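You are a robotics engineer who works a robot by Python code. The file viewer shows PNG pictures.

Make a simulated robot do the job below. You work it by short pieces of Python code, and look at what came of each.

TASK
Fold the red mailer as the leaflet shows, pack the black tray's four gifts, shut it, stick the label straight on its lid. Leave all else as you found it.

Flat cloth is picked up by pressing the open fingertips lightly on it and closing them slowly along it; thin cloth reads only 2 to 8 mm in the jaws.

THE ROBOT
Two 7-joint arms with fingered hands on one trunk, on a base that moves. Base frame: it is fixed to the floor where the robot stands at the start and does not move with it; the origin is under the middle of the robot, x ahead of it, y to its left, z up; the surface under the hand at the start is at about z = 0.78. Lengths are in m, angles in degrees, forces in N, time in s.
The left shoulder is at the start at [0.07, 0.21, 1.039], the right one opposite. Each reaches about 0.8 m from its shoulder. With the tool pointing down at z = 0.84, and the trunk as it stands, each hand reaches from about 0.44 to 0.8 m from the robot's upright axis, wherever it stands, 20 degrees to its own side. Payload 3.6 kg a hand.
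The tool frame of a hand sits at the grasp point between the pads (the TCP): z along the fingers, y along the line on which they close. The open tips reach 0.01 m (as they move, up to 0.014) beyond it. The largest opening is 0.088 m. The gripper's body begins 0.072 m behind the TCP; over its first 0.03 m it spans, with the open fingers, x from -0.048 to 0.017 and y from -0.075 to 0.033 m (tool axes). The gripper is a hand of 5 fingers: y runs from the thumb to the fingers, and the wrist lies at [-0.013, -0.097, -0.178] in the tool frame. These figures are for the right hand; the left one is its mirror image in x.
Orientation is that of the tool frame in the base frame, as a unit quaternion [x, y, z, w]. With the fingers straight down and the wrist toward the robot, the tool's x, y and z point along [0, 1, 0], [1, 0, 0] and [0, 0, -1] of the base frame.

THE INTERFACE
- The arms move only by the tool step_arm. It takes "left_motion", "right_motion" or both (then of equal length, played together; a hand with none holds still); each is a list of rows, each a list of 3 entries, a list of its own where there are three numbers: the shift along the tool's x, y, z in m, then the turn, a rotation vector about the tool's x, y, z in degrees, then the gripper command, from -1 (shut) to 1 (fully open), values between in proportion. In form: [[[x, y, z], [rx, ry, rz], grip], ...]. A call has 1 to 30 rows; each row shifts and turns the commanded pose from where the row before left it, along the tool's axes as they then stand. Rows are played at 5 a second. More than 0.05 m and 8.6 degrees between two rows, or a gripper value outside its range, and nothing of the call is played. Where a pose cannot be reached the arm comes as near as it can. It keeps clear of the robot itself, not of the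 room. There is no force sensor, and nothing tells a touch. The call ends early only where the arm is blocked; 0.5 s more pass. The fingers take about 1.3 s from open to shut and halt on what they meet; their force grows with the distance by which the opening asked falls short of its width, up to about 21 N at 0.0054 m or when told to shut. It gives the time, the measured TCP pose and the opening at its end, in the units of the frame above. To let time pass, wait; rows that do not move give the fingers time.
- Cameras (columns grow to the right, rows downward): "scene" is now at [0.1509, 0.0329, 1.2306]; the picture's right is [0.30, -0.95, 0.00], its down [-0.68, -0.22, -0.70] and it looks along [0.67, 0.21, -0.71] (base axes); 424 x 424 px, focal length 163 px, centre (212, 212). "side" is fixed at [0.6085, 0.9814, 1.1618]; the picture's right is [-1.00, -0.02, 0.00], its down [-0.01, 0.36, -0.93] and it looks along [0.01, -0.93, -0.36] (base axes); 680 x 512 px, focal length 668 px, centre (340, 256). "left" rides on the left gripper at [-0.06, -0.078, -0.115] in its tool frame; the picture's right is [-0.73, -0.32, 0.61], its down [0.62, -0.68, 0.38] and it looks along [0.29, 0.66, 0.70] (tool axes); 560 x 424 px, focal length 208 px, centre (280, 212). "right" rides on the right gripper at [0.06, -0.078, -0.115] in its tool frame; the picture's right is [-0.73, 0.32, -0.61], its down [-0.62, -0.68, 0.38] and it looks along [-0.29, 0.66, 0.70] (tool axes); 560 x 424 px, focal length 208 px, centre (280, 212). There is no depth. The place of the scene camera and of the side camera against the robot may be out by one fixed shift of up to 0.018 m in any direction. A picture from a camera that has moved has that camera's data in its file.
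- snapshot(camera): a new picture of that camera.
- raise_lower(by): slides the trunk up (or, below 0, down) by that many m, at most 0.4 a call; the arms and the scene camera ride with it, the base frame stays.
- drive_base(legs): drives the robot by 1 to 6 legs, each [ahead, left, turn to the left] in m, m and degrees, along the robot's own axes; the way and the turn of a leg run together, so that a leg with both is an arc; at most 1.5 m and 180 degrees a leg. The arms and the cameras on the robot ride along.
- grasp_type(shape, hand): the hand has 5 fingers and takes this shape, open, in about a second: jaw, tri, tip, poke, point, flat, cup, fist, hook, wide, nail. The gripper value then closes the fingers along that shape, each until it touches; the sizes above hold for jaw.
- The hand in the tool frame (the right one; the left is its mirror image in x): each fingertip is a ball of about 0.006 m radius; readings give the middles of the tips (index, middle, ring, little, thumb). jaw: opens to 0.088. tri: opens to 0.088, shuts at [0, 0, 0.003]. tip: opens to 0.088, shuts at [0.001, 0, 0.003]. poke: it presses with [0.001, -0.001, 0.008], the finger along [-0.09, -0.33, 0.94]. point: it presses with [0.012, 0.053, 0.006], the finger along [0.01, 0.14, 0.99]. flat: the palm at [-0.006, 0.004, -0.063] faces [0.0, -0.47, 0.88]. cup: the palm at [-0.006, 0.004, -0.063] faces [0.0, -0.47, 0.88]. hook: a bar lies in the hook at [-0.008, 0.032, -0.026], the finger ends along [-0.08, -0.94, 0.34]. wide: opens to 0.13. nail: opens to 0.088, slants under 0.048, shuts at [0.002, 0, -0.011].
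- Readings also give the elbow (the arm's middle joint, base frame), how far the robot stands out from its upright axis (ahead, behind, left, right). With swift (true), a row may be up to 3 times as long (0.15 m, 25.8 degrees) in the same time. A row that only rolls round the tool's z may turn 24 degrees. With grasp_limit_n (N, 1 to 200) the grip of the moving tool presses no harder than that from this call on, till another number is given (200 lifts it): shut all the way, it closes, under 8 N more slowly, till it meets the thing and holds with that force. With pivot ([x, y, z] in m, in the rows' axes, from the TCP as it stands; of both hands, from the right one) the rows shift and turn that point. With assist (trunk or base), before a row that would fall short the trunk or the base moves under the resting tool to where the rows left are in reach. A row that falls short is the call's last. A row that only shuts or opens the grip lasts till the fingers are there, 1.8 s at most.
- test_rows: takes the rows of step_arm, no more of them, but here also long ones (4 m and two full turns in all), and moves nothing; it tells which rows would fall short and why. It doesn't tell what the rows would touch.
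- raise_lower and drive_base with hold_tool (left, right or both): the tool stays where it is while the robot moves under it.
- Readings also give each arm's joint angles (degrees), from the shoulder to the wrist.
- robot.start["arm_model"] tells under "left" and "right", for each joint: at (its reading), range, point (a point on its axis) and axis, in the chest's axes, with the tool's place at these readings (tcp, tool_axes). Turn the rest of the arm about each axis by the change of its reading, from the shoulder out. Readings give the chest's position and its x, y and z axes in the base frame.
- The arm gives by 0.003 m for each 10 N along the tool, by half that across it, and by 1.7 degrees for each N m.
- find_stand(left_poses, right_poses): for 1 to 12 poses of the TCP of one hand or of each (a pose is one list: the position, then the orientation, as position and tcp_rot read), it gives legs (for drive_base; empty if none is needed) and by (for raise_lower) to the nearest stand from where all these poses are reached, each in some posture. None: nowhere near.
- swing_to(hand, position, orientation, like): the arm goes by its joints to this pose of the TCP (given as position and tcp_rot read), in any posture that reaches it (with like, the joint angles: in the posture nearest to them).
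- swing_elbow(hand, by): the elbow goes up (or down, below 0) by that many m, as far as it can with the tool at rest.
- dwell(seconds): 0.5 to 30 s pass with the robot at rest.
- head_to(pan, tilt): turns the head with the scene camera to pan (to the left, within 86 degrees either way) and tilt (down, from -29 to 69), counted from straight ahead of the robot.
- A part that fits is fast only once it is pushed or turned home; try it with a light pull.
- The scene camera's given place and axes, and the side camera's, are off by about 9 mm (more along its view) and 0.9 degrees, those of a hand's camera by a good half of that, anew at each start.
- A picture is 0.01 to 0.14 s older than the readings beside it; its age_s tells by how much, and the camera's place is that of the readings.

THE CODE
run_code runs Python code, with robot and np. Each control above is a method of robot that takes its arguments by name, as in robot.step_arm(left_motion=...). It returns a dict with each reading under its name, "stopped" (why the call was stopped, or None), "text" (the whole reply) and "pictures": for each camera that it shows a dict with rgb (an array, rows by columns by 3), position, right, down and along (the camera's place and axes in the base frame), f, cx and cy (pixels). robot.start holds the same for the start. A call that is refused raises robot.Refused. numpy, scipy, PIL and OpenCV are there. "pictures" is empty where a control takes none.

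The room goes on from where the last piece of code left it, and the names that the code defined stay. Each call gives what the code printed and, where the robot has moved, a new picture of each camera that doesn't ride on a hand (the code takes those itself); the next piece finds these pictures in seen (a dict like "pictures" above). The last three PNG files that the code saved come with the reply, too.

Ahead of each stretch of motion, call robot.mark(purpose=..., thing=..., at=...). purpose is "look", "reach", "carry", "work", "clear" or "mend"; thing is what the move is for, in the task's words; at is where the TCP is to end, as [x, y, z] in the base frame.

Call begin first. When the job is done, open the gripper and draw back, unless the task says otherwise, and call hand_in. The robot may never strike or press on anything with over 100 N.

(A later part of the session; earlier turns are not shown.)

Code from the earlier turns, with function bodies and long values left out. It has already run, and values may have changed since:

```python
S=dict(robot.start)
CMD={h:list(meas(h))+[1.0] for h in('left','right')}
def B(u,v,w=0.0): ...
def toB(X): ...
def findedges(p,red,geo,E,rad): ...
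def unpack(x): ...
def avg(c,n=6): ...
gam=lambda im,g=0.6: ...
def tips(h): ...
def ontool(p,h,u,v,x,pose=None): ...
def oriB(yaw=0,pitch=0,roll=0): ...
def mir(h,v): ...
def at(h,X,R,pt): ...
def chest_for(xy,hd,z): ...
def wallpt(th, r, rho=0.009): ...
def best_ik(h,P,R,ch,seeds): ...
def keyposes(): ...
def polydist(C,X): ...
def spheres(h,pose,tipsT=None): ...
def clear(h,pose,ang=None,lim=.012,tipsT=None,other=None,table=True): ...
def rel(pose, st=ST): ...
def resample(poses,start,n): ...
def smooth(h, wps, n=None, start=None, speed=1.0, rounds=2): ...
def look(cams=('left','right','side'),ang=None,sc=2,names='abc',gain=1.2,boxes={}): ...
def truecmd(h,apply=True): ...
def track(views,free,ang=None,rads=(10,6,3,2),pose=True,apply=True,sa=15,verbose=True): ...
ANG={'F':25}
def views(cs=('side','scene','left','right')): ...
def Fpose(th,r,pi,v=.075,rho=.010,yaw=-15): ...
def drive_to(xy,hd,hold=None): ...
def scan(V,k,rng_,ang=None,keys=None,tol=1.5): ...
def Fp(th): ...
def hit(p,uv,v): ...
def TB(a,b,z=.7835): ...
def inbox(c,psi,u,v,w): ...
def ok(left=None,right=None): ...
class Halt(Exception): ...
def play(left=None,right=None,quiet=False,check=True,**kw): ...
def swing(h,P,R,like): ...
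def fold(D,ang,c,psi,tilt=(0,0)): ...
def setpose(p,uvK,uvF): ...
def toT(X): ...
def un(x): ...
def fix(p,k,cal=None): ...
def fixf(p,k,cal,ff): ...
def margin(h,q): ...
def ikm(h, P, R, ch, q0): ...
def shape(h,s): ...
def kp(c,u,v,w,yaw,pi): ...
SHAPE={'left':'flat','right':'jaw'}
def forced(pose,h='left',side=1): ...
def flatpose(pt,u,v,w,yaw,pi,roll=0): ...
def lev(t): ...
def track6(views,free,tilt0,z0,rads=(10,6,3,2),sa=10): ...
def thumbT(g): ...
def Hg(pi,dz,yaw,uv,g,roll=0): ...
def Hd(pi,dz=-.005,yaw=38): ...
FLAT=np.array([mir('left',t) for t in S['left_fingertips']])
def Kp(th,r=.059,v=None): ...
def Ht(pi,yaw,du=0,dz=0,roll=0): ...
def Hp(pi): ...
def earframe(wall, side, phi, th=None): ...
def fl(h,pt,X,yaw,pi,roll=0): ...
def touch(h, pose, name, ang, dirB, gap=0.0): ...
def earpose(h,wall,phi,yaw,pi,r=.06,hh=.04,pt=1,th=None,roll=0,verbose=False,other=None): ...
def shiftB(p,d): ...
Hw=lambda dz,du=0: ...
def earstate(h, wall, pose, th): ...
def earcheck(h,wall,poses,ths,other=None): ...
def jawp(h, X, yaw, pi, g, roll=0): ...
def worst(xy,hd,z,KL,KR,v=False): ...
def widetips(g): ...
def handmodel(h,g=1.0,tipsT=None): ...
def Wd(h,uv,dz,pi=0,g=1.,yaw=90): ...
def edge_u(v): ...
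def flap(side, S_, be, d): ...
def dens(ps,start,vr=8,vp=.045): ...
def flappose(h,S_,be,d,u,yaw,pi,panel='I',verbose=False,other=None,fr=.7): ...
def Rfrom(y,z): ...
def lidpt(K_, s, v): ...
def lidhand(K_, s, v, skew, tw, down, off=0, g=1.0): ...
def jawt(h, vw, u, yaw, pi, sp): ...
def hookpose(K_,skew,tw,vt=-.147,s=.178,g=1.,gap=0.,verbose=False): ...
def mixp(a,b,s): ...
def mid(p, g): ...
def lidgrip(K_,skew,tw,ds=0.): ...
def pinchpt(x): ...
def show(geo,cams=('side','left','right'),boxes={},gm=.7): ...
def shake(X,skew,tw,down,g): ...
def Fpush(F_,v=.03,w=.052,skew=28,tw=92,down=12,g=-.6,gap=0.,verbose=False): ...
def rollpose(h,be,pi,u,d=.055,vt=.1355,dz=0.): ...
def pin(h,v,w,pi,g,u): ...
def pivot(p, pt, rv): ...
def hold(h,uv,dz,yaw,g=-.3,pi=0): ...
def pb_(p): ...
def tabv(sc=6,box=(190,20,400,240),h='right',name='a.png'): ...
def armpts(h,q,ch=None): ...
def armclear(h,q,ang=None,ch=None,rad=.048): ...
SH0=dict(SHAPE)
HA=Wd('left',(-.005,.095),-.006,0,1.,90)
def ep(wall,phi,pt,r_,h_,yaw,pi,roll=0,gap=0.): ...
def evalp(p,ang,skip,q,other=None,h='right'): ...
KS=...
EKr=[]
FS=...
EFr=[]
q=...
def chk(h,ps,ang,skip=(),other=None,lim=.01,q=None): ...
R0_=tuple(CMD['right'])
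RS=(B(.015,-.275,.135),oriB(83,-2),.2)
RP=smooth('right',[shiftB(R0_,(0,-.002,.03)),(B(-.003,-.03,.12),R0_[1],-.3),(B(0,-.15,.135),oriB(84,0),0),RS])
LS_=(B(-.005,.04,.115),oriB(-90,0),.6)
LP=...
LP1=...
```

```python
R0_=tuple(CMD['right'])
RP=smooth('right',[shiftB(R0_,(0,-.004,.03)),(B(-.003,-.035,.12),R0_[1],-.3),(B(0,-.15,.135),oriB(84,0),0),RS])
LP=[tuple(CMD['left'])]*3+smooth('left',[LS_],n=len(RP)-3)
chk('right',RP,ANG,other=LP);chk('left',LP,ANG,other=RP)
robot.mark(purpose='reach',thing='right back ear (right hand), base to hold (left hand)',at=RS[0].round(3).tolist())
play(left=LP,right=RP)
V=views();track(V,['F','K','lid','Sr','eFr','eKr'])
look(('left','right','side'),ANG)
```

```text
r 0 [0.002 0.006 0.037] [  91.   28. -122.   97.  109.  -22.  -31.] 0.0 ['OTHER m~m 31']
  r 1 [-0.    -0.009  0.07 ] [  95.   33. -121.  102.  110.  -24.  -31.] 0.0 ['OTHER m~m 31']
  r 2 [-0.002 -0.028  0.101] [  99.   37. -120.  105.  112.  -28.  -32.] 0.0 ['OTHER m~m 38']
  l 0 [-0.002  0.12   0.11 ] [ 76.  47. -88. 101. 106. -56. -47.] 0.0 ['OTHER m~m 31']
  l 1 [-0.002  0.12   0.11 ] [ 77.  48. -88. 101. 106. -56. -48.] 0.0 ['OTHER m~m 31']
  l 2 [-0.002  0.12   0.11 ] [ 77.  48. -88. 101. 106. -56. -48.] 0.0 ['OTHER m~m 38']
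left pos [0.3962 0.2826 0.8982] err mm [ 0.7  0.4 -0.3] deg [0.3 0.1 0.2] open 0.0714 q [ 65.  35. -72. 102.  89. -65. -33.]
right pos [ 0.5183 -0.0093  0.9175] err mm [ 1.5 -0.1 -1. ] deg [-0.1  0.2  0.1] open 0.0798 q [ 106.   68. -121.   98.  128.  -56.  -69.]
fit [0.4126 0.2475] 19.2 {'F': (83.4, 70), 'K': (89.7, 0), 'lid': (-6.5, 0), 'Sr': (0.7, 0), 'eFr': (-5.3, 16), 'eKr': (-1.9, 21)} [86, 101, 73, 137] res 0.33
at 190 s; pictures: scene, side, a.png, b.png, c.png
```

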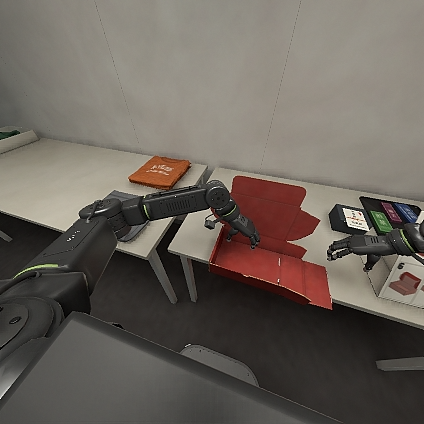

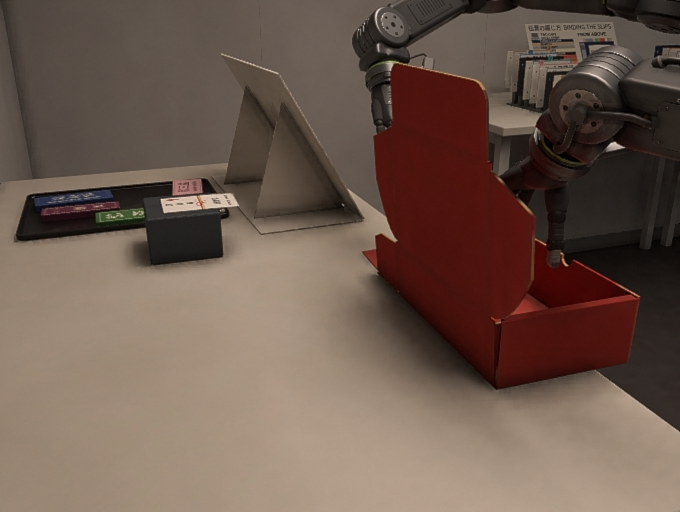

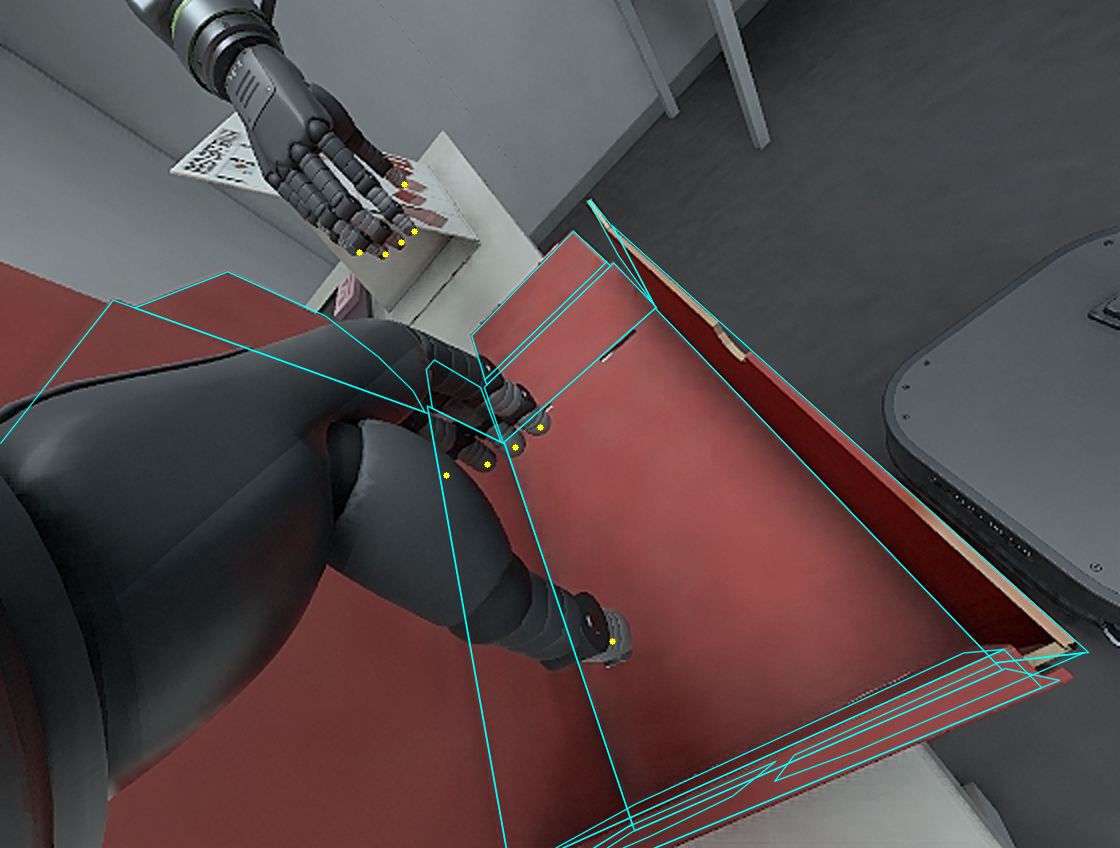

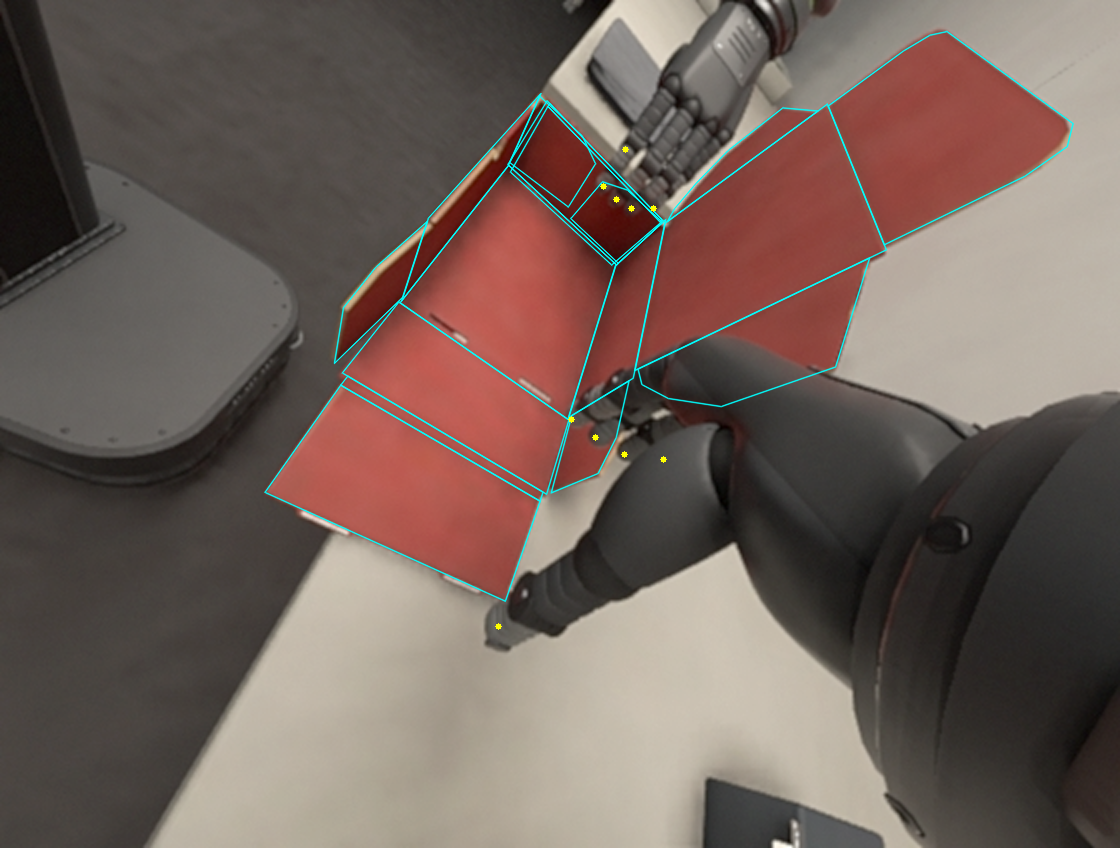

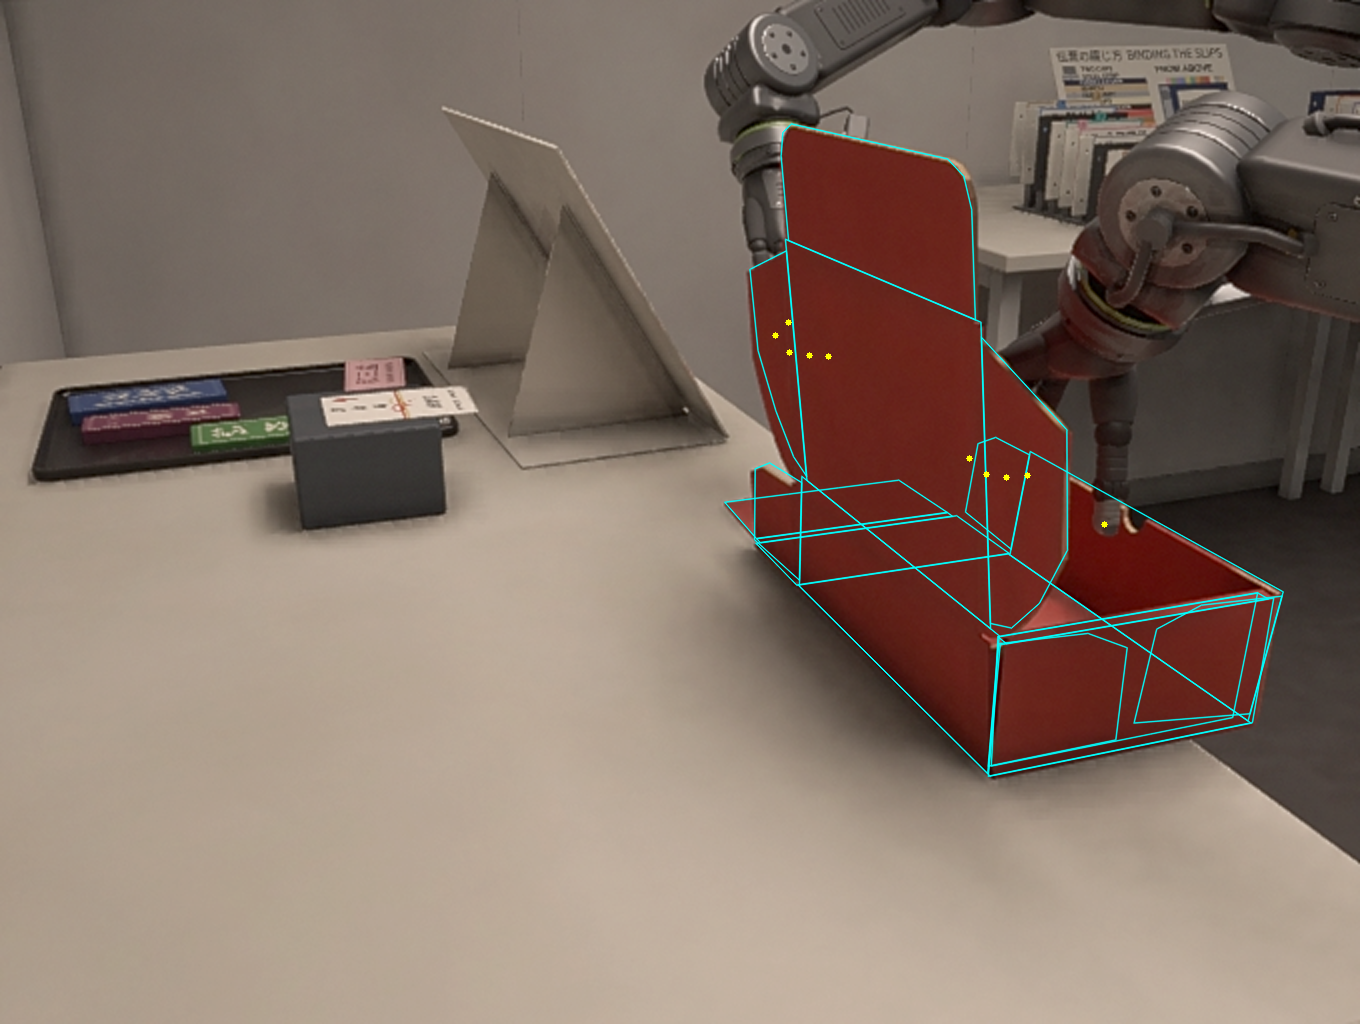

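```python
shape('left','wide');SHAPE['left']='wide'
shape('right','flat');SHAPE['right']='flat'
ANG.update(K=87.,lid=-3.8,Sr=0,eKr=0,eFr=0,F=83.5)
HA=Wd('left',(-.003,.092),-.005,-.5,1.,90)
q=np.array([70,47,-95,62,128,-58,-85.])
KS=[(0,0,.058,.022,83,-3,0),(25,0,.057,.026,78,0,0),(50,0,.057,.032,76,3,0),(75,0,.057,.035,74,6,0),(100,0,.062,.036,70,6,0),(120,0,.066,.036,66,6,0),(133,0,.068,.036,63,6,0)]
EKr=[]
for phi,pt,r_,h_,yaw,pi,gap in KS:
    p,ang,t=ep('K',phi,pt,r_,h_,yaw,pi,0,gap);q,e,c=evalp(p,ang,'eKr',q,HA);EKr.append(p)
    print(phi,yaw,pi,t,toB(p[0]+p[1]@FLAT[0]).round(3),q.round(),round(e,1),c)
E0=shiftB(EKr[0],(.011,-.004,0))
RP=smooth('right',[shiftB(E0,(-.035,-.03,.10)),shiftB(E0,(0.002,-.018,.065)),shiftB(E0,(0.002,-.008,.02)),E0],speed=.8)
LP=smooth('left',[shiftB(HA,(0,0,.07)),shiftB(HA,(0,0,.012))],n=len(RP)-1)+[HA]
chk('right',RP,ANG,other=LP);chk('left',LP,ANG,other=RP);print(ok(LP,RP),len(RP))
```

```text
None [[-0.0056, 0.0692, -0.0119], [0.0101, 0.0686, -0.0098], [0.0238, 0.0689, -0.0125], [0.0382, 0.0631, -0.0281], [0.0014, -0.0703, -0.0111]] 0.128
None [[0.0095, 0.0773, -0.0162], [-0.0089, 0.0848, -0.0124], [-0.0268, 0.0782, -0.015], [-0.0449, 0.0601, -0.0266], [0.0412, 0.0422, -0.0366]] 0.0
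0 83 -3 i r80 h63 s-4 [ 0.096 -0.181  0.021] [ 73.  48. -99.  64. 126. -56. -83.] 0.0 ['table~mt 14', 'leaf~wrist 44']
25 78 0 i r60 h44 s-0 [ 0.067 -0.179  0.027] [  73.   56. -100.   78.  125.  -48.  -76.] 0.0 []
50 76 3 it r57 h32 s-0 [ 0.045 -0.167  0.034] [  72.   61. -100.   87.  125.  -42.  -73.] 0.0 []
75 74 6 it r57 h35 s-0 [ 0.031 -0.147  0.038] [  70.   63. -101.   93.  125.  -36.  -70.] 0.0 []
100 70 6 mt r42 h33 s-5 [ 0.02  -0.127  0.039] [  73.   64. -106.  101.  116.  -28.  -58.] 0.0 []
120 66 6 mt r48 h33 s-11 [ 0.017 -0.107  0.039] [  77.   63. -111.  106.  104.  -21.  -41.] 0.0 []
133 63 6 mt r52 h33 s-14 [ 0.018 -0.093  0.039] [  78.   62. -113.  108.   91.  -19.  -24.] 0.0 ['OTHER it~m 33']
  r 3 [ 0.107 -0.284  0.063] [  89.   48. -116.   64.  140.  -58.  -86.] 0.0 ['leaf~wrist 32']
  r 4 [ 0.108 -0.277  0.033] [  84.   46. -114.   61.  139.  -56.  -88.] 0.0 ['ARM~leaf 28', 'leaf~wrist 32']
  r 5 [ 0.106 -0.267  0.004] [  80.   44. -112.   59.  139.  -54.  -89.] 0.0 ['eKr~tht 7']
  l 4 [-0.003  0.022  0.   ] [ 62.  30. -87.  90.  89. -49. -42.] 0.0 ['base~mt 4', 'table~mt 9', 'ARM~eKl 27', 'ARM~Sl 24', 'ARM~Rl 19', 'ARM~Il 19']
  l 5 [-0.003  0.022 -0.012] [ 61.  30. -87.  88.  89. -48. -43.] 0.0 ['base~mt -7', 'table~mt -3', 'ARM~eFl 22', 'ARM~eKl 18', 'ARM~Sl 14', 'ARM~Rl 9', 'ARM~Il 9']
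OK 6
at 192 s; pictures: scene, side
```

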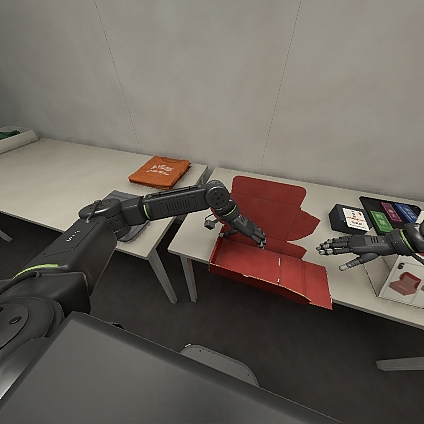

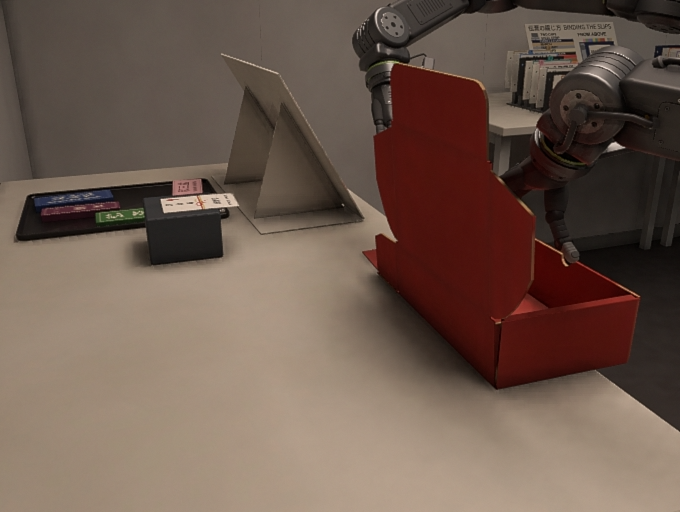

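```python
HA=Wd('left',(-.003,.085),-.004,-.5,.8,90)
LP=smooth('left',[shiftB(HA,(0,0,.07)),shiftB(HA,(0,0,.012))],n=6)+[HA]
RP=smooth('right',[shiftB(E0,(-.035,-.03,.10)),shiftB(E0,(0.002,-.018,.065)),shiftB(E0,(0.002,-.010,.02)),shiftB(E0,(0,-.003,0))],n=7)
chk('left',LP,ANG,other=RP)
robot.mark(purpose='reach',thing='right back ear (left hand holds the base)',at=RP[-1][0].round(3).tolist())
play(left=LP,right=RP)
print(S['right_fingertips']);print([toB(t).round(4) for t in tips('left')]);print([toB(t).round(4) for t in tips('right')])
look(('left','right','side'),ANG)
```

```text
l 5 [-0.003  0.022  0.007] [ 63.  30. -87.  90.  90. -49. -41.] 0.0 ['base~mt 5', 'table~mt 10', 'ARM~Sl 29', 'ARM~Rl 25', 'ARM~Il 25']
  l 6 [-0.003  0.022 -0.005] [ 62.  30. -88.  89.  90. -48. -42.] 0.0 ['base~mt -7', 'table~mt -2', 'ARM~eFl 28', 'ARM~eKl 23', 'ARM~Sl 19', 'ARM~Rl 15', 'ARM~Il 15']
left pos [0.4032 0.268  0.7827] err mm [0.6 1.  4.7] deg [-0.6 -0.8  0.1] open 0.1169 q [ 55.  30. -78.  90.  84. -54. -42.]
right pos [0.6018 0.0296 0.788 ] err mm [-0.   2.6  0.1] deg [-0.1 -0.  -0.2] open 0.0 q [  80.   45. -112.   59.  138.  -54.  -89.]
[[0.0097, 0.0795, -0.0175], [-0.0091, 0.089, -0.0159], [-0.027, 0.0824, -0.0204], [-0.0464, 0.0633, -0.0317], [0.0337, 0.0473, -0.0401]]
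[array([-0.0062, -0.0411,  0.0069]), array([ 0.0083, -0.0429,  0.0072]), array([ 0.0206, -0.0425,  0.009 ]), array([ 0.0344, -0.0362,  0.025 ]), array([-0.0023,  0.0869,  0.0057])]
[array([ 0.1076, -0.1871,  0.0177]), array([ 0.1274, -0.1801,  0.0155]), array([ 0.1444, -0.1887,  0.0204]), array([ 0.1613, -0.2094,  0.0327]), array([ 0.0799, -0.2147,  0.042 ])]
at 194 s; pictures: scene, side, a.png, b.png, c.png
```

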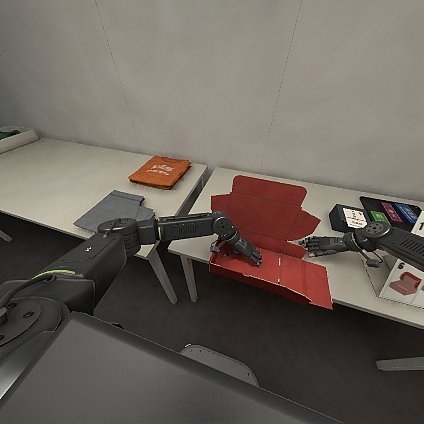

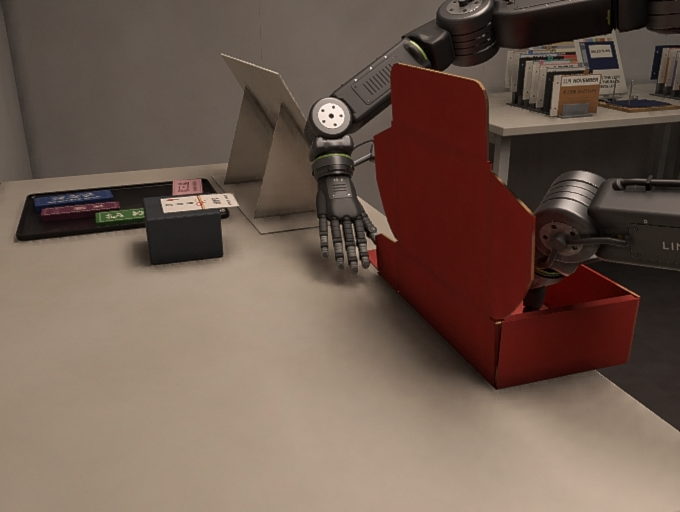

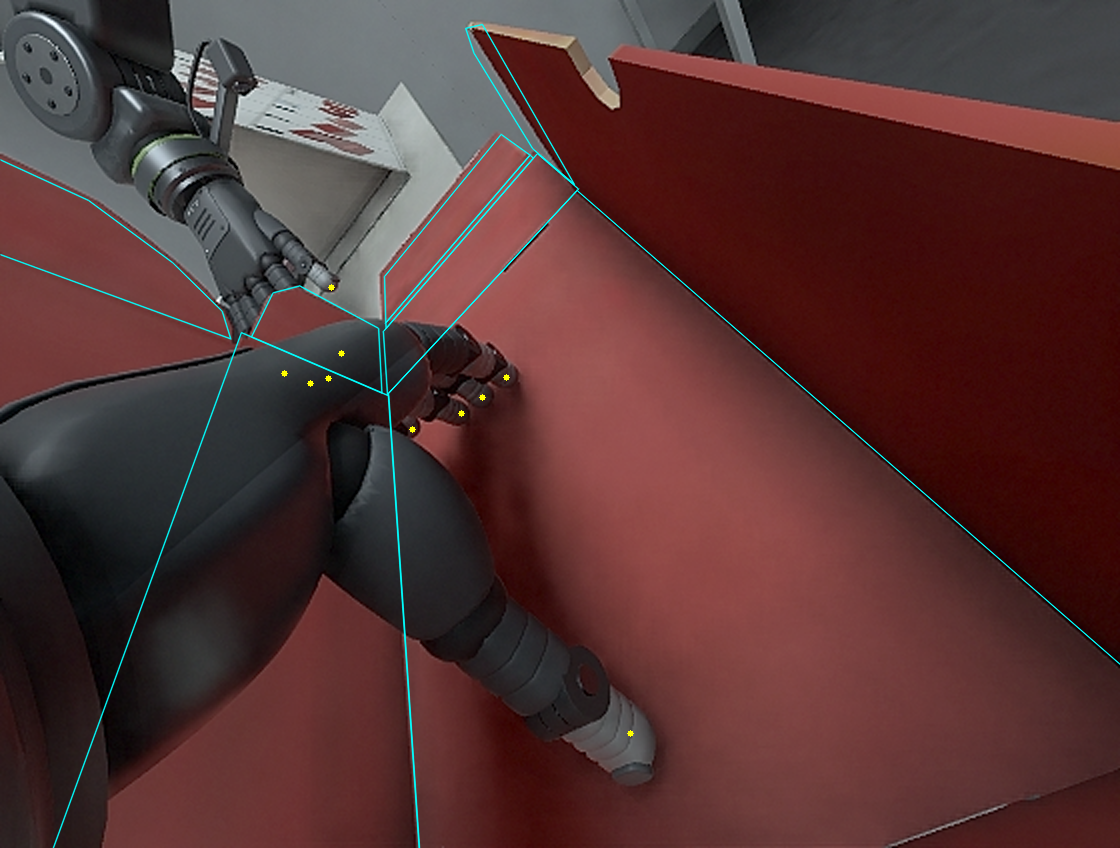

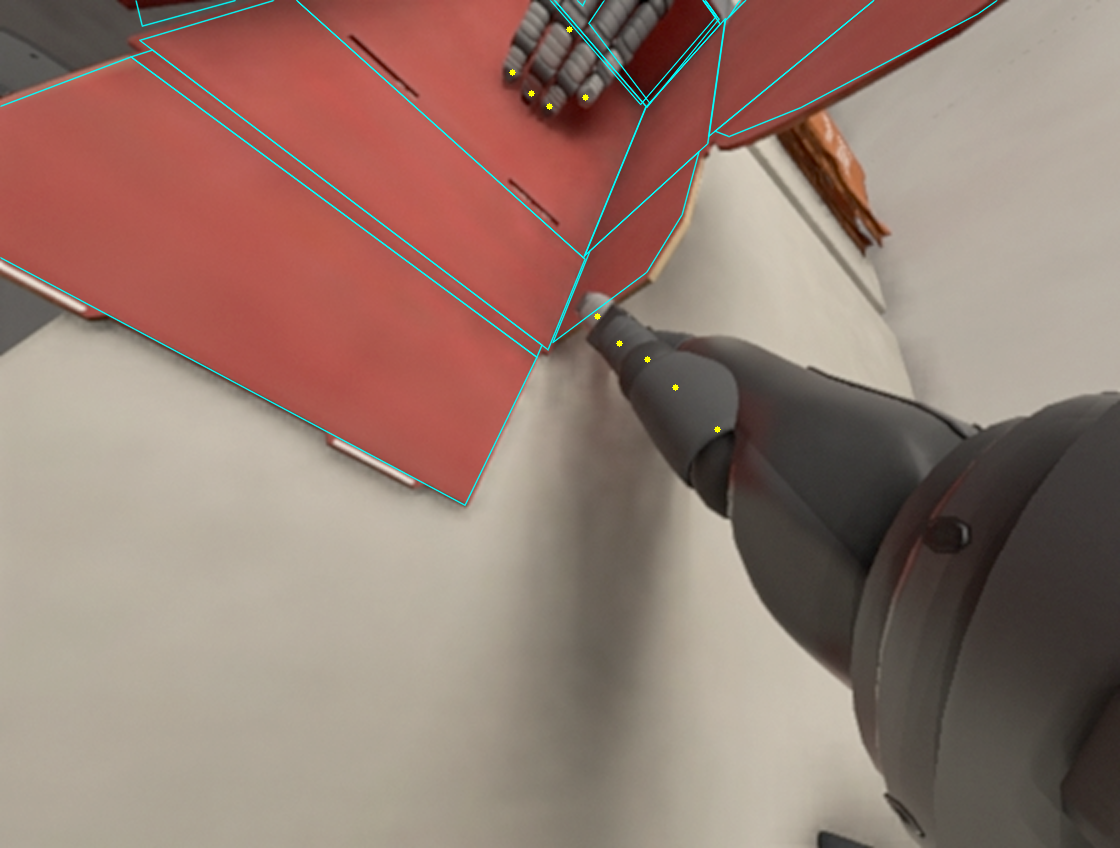

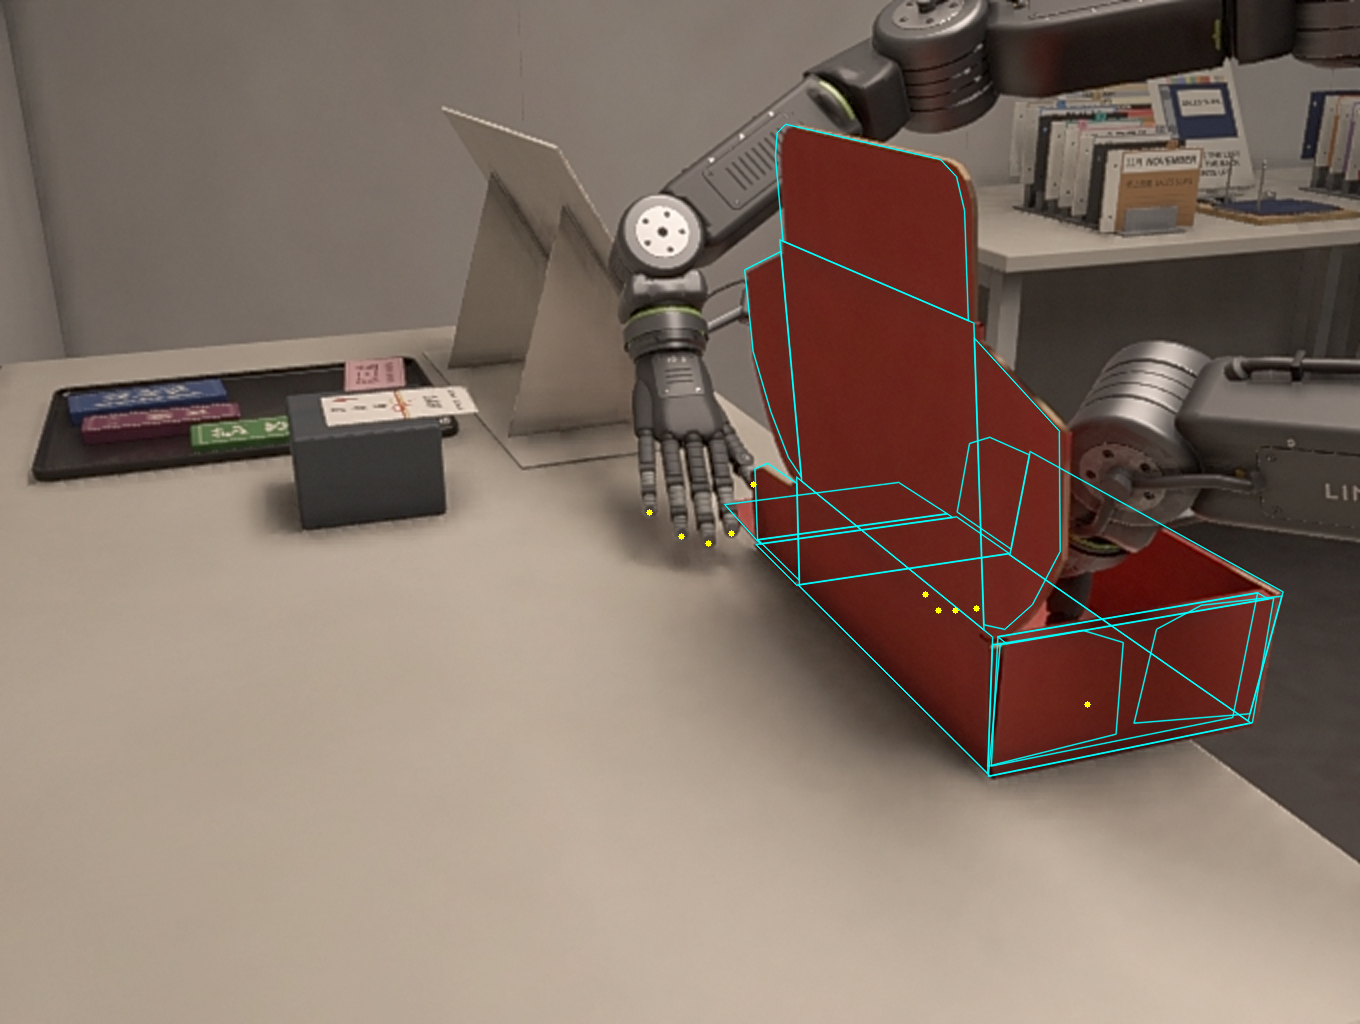

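```python
HA2=shiftB(HA,(0,0,-.002))
RP=dens(EKr,CMD['right'])
robot.mark(purpose='work',thing='right back ear: fold it in',at=RP[-1][0].round(3).tolist())
play(left=[HA2],right=RP)
ANG['eKr']=131
V=views();track(V,['F','K','lid','eKr'])
look(('left','right','side'),ANG)
```

```text
left pos [0.4036 0.2675 0.783 ] err mm [1.  0.5 7. ] deg [-0.4 -0.6  0.1] open 0.1161 q [ 55.  29. -78.  90.  84. -54. -42.]
right pos [0.4608 0.0874 0.7914] err mm [ 1.1  0.6 -1.9] deg [-0.1 -0.  -0. ] open 0.0805 q [  96.   55. -138.  108.  108.   -7.  -33.]
fit [0.4126 0.2457] 19.3 {'F': (84.2, 28), 'K': (88.5, 0), 'lid': (-4.9, 0), 'eKr': (129.0, 2)} [82, 84, 33, 13] res 0.38
at 197 s; pictures: scene, side, a.png, b.png, c.png
```

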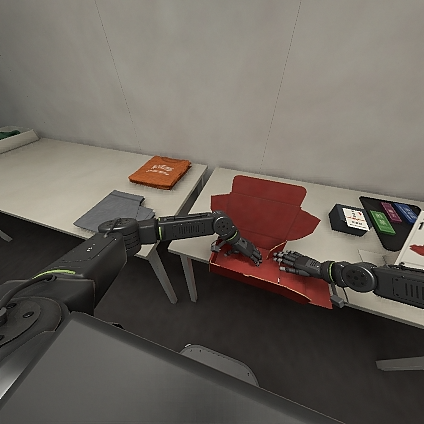

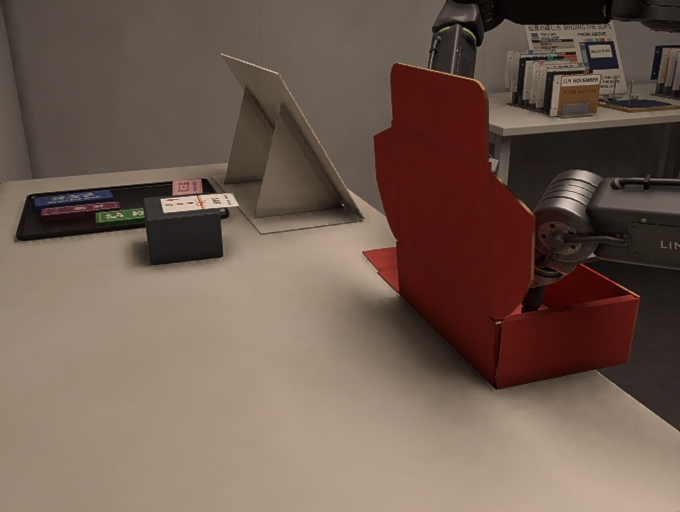

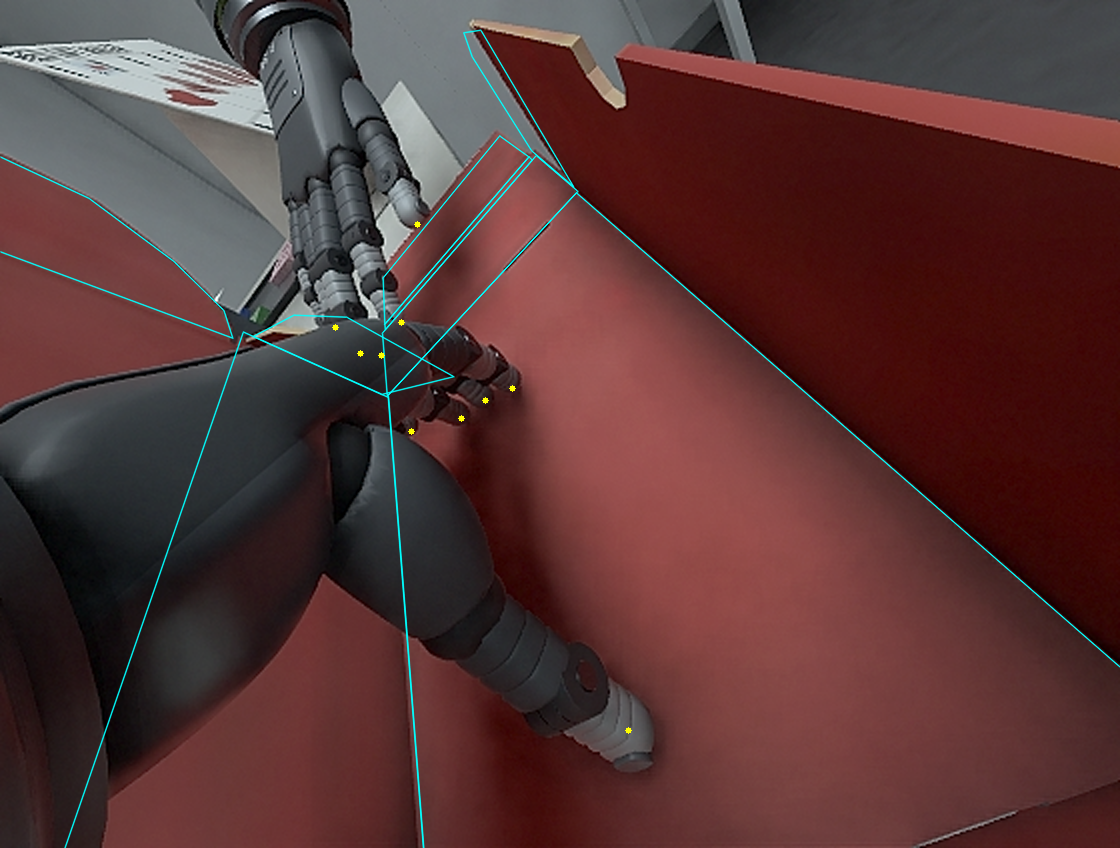

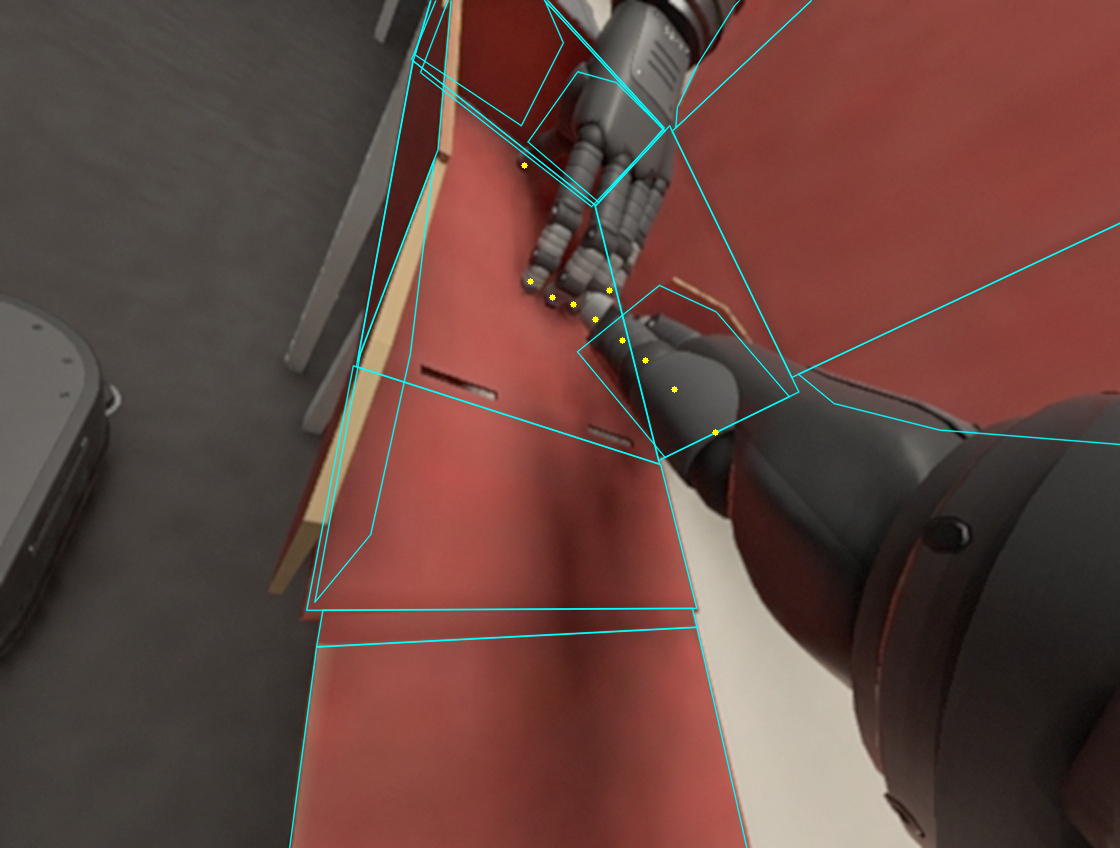

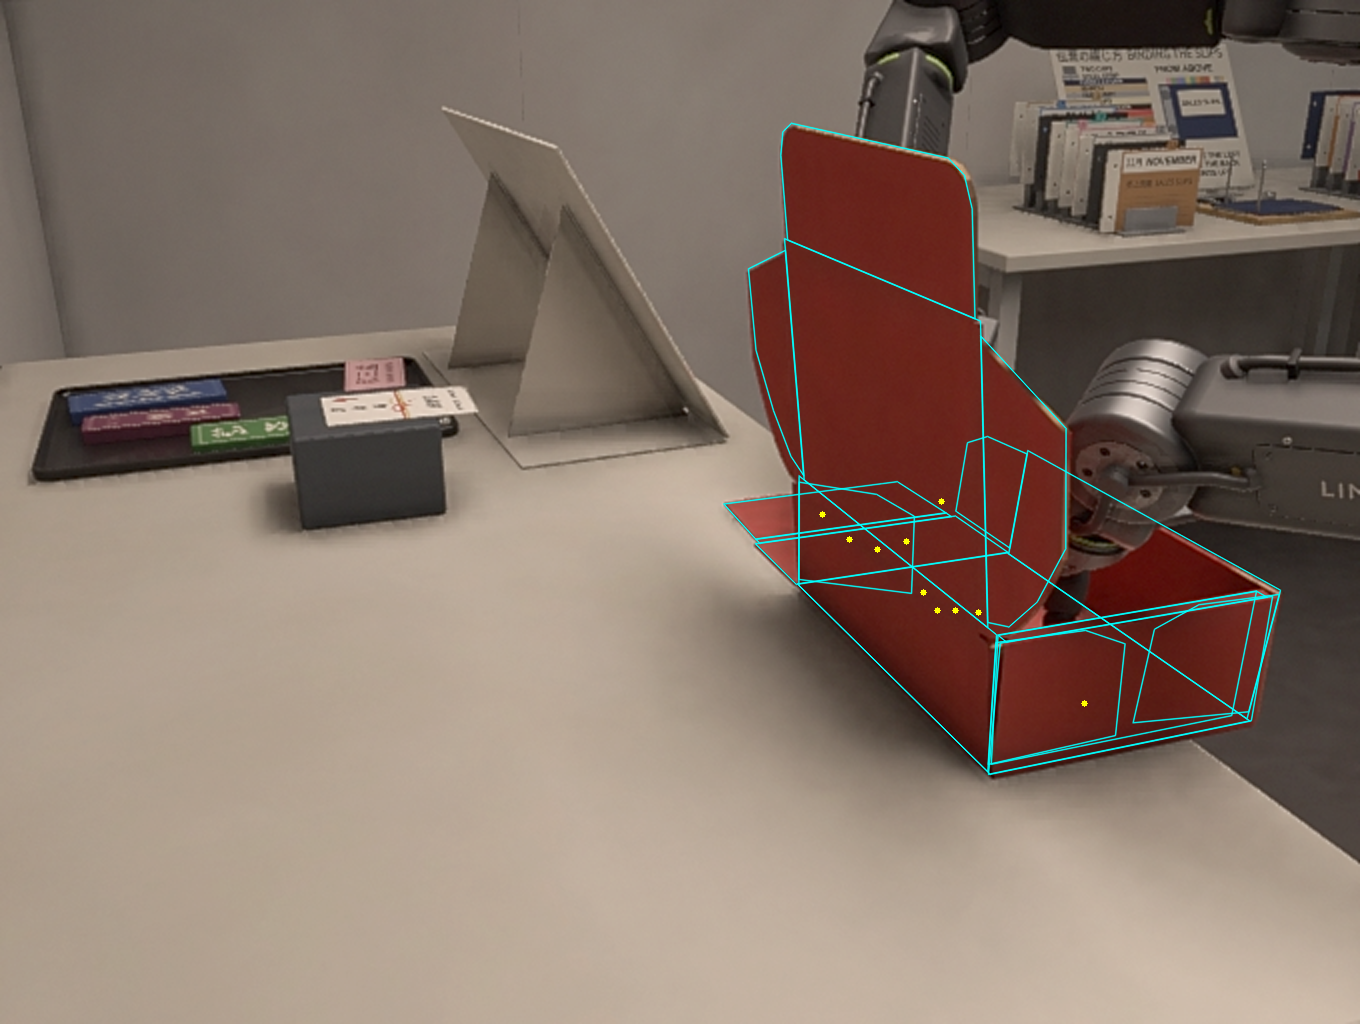

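```python
ANG.update(eKr=65,eFr=-6,F=84.5)
q=np.array(S['right_joint angles'],float)
FS=[(-6,2,.056,.028,84,8,0),(22,2,.057,.03,80,9,0),(50,2,.057,.033,78,9,0),(75,1,.057,.035,80,8,0),(100,1,.057,.036,85,6,0),(120,1,.06,.036,92,4,0),(133,1,.063,.036,98,3,0)]
EFr=[]
for phi,pt,r_,h_,yaw,pi,gap in FS:
    p,ang,t=ep('F',phi,pt,r_,h_,yaw,pi,0,gap);q,e,c=evalp(p,ang,'eFr',q,HA2);EFr.append(p)
    print(phi,yaw,pi,t,toB(p[0]+p[1]@FLAT[1]).round(3),q.round(),round(e,1),c)
F0=shiftB(EFr[0],(-.012,0,0))
out1=fl('right',1,(.02,-.16,.038),68,6);out2=fl('right',1,(-.01,-.222,.036),76,7);out3=fl('right',1,(-.115,-.225,.03),84,8);out4=shiftB(F0,(-.003,-.03,0))
RP=smooth('right',[out1,out2,out3,out4,F0],speed=.8)
chk('right',RP,ANG,skip=('eKr',),other=HA2);print(len(RP),ok(None,RP+dens(EFr,RP[-1])))
earcheck('right','K',RP[:6],[88.5])
```

```text
-6 84 8 lt r74 h38 s-21 [-0.137 -0.165  0.026] [  77.   85. -122.  118.  127.  -30.  -90.] 0.0 []
22 80 9 lt r83 h40 s-5 [-0.093 -0.169  0.032] [  78.   81. -120.  113.  133.  -30.  -90.] 0.0 []
50 78 9 rt r57 h33 s-0 [-0.063 -0.154  0.038] [  80.   77. -120.  111.  132.  -28.  -84.] 0.0 []
75 80 8 mt r57 h35 s-0 [-0.032 -0.147  0.04 ] [  81.   71. -118.  105.  134.  -32.  -83.] 0.0 []
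100 85 6 mt r57 h36 s-0 [-0.028 -0.122  0.041] [  84.   66. -119.  104.  131.  -34.  -80.] 0.0 ['eKr~lt -1']
120 92 4 it r40 h42 s-1 [-0.028 -0.102  0.041] [  85.   60. -119.  101.  130.  -39.  -81.] 0.0 ['eKr~l 9']
133 98 3 it r43 h42 s-3 [-0.031 -0.089  0.041] [  85.   56. -118.   98.  130.  -43.  -83.] 0.0 ['eKr~l 15']
10 OK
[  85.   64. -122.  106.  114.  -18.  -48.] 0.0 102:mt r51 h35 
[  81.   69. -117.  104.  122.  -24.  -62.] 0.0 74:mt r64 h36 
[  78.   72. -113.  102.  129.  -30.  -74.] 0.0 none 
[  76.   75. -110.   98.  135.  -36.  -85.] 0.0 none 
[  74.   78. -110.   98.  138.  -40.  -92.] 0.0 none 
[  73.   82. -110.  102.  137.  -41.  -96.] 0.0 none
at 197 s; pictures: scene, side
```

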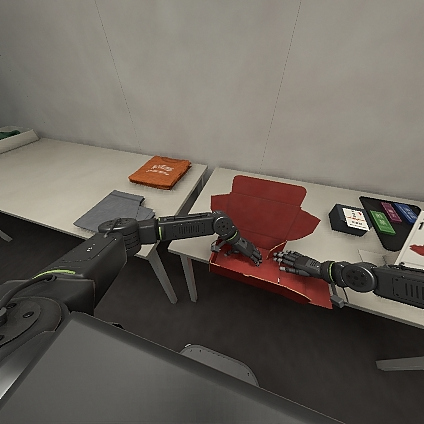

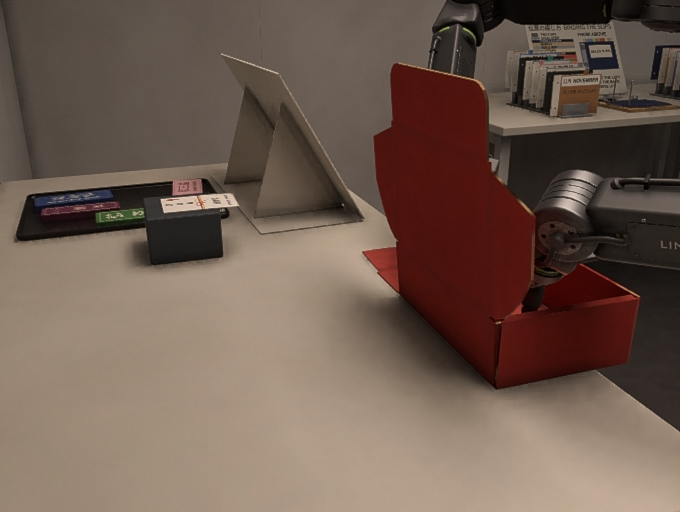

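```python
EFr[4]=shiftB(EFr[4],(-.008,0,0));EFr[3]=shiftB(EFr[3],(-.006,.001,0));EFr[-1]=mixp(EFr[-2],EFr[-1],.85)
RP2=dens(EFr,RP[-1])
robot.mark(purpose='work',thing='right front ear: fold it in',at=RP2[-1][0].round(3).tolist())
play(left=[HA2],right=RP+RP2)
ANG['eFr']=132
V=views();track(V,['F','K','lid','eKr','eFr'])
look(('left','right','side'),ANG)
```

```text
left pos [0.4034 0.2674 0.7816] err mm [0.8 0.4 5.6] deg [-0.6 -0.7  0. ] open 0.1176 q [ 55.  29. -78.  90.  84. -54. -42.]
right pos [0.4447 0.0678 0.8031] err mm [-0.7  0.7 -0. ] deg [ 0.1  0.  -0.2] open 0.0805 q [  79.   59. -109.   99.  124.  -45.  -80.]
fit [0.4147 0.2469] 19.0 {'F': (81.5, 52), 'K': (90.1, 0), 'lid': (-6.4, 0), 'eKr': (64.5, 7), 'eFr': (129.7, 8)} [81, 92, 26, 61] res 0.51
at 201 s; pictures: scene, side, a.png, b.png, c.png
```

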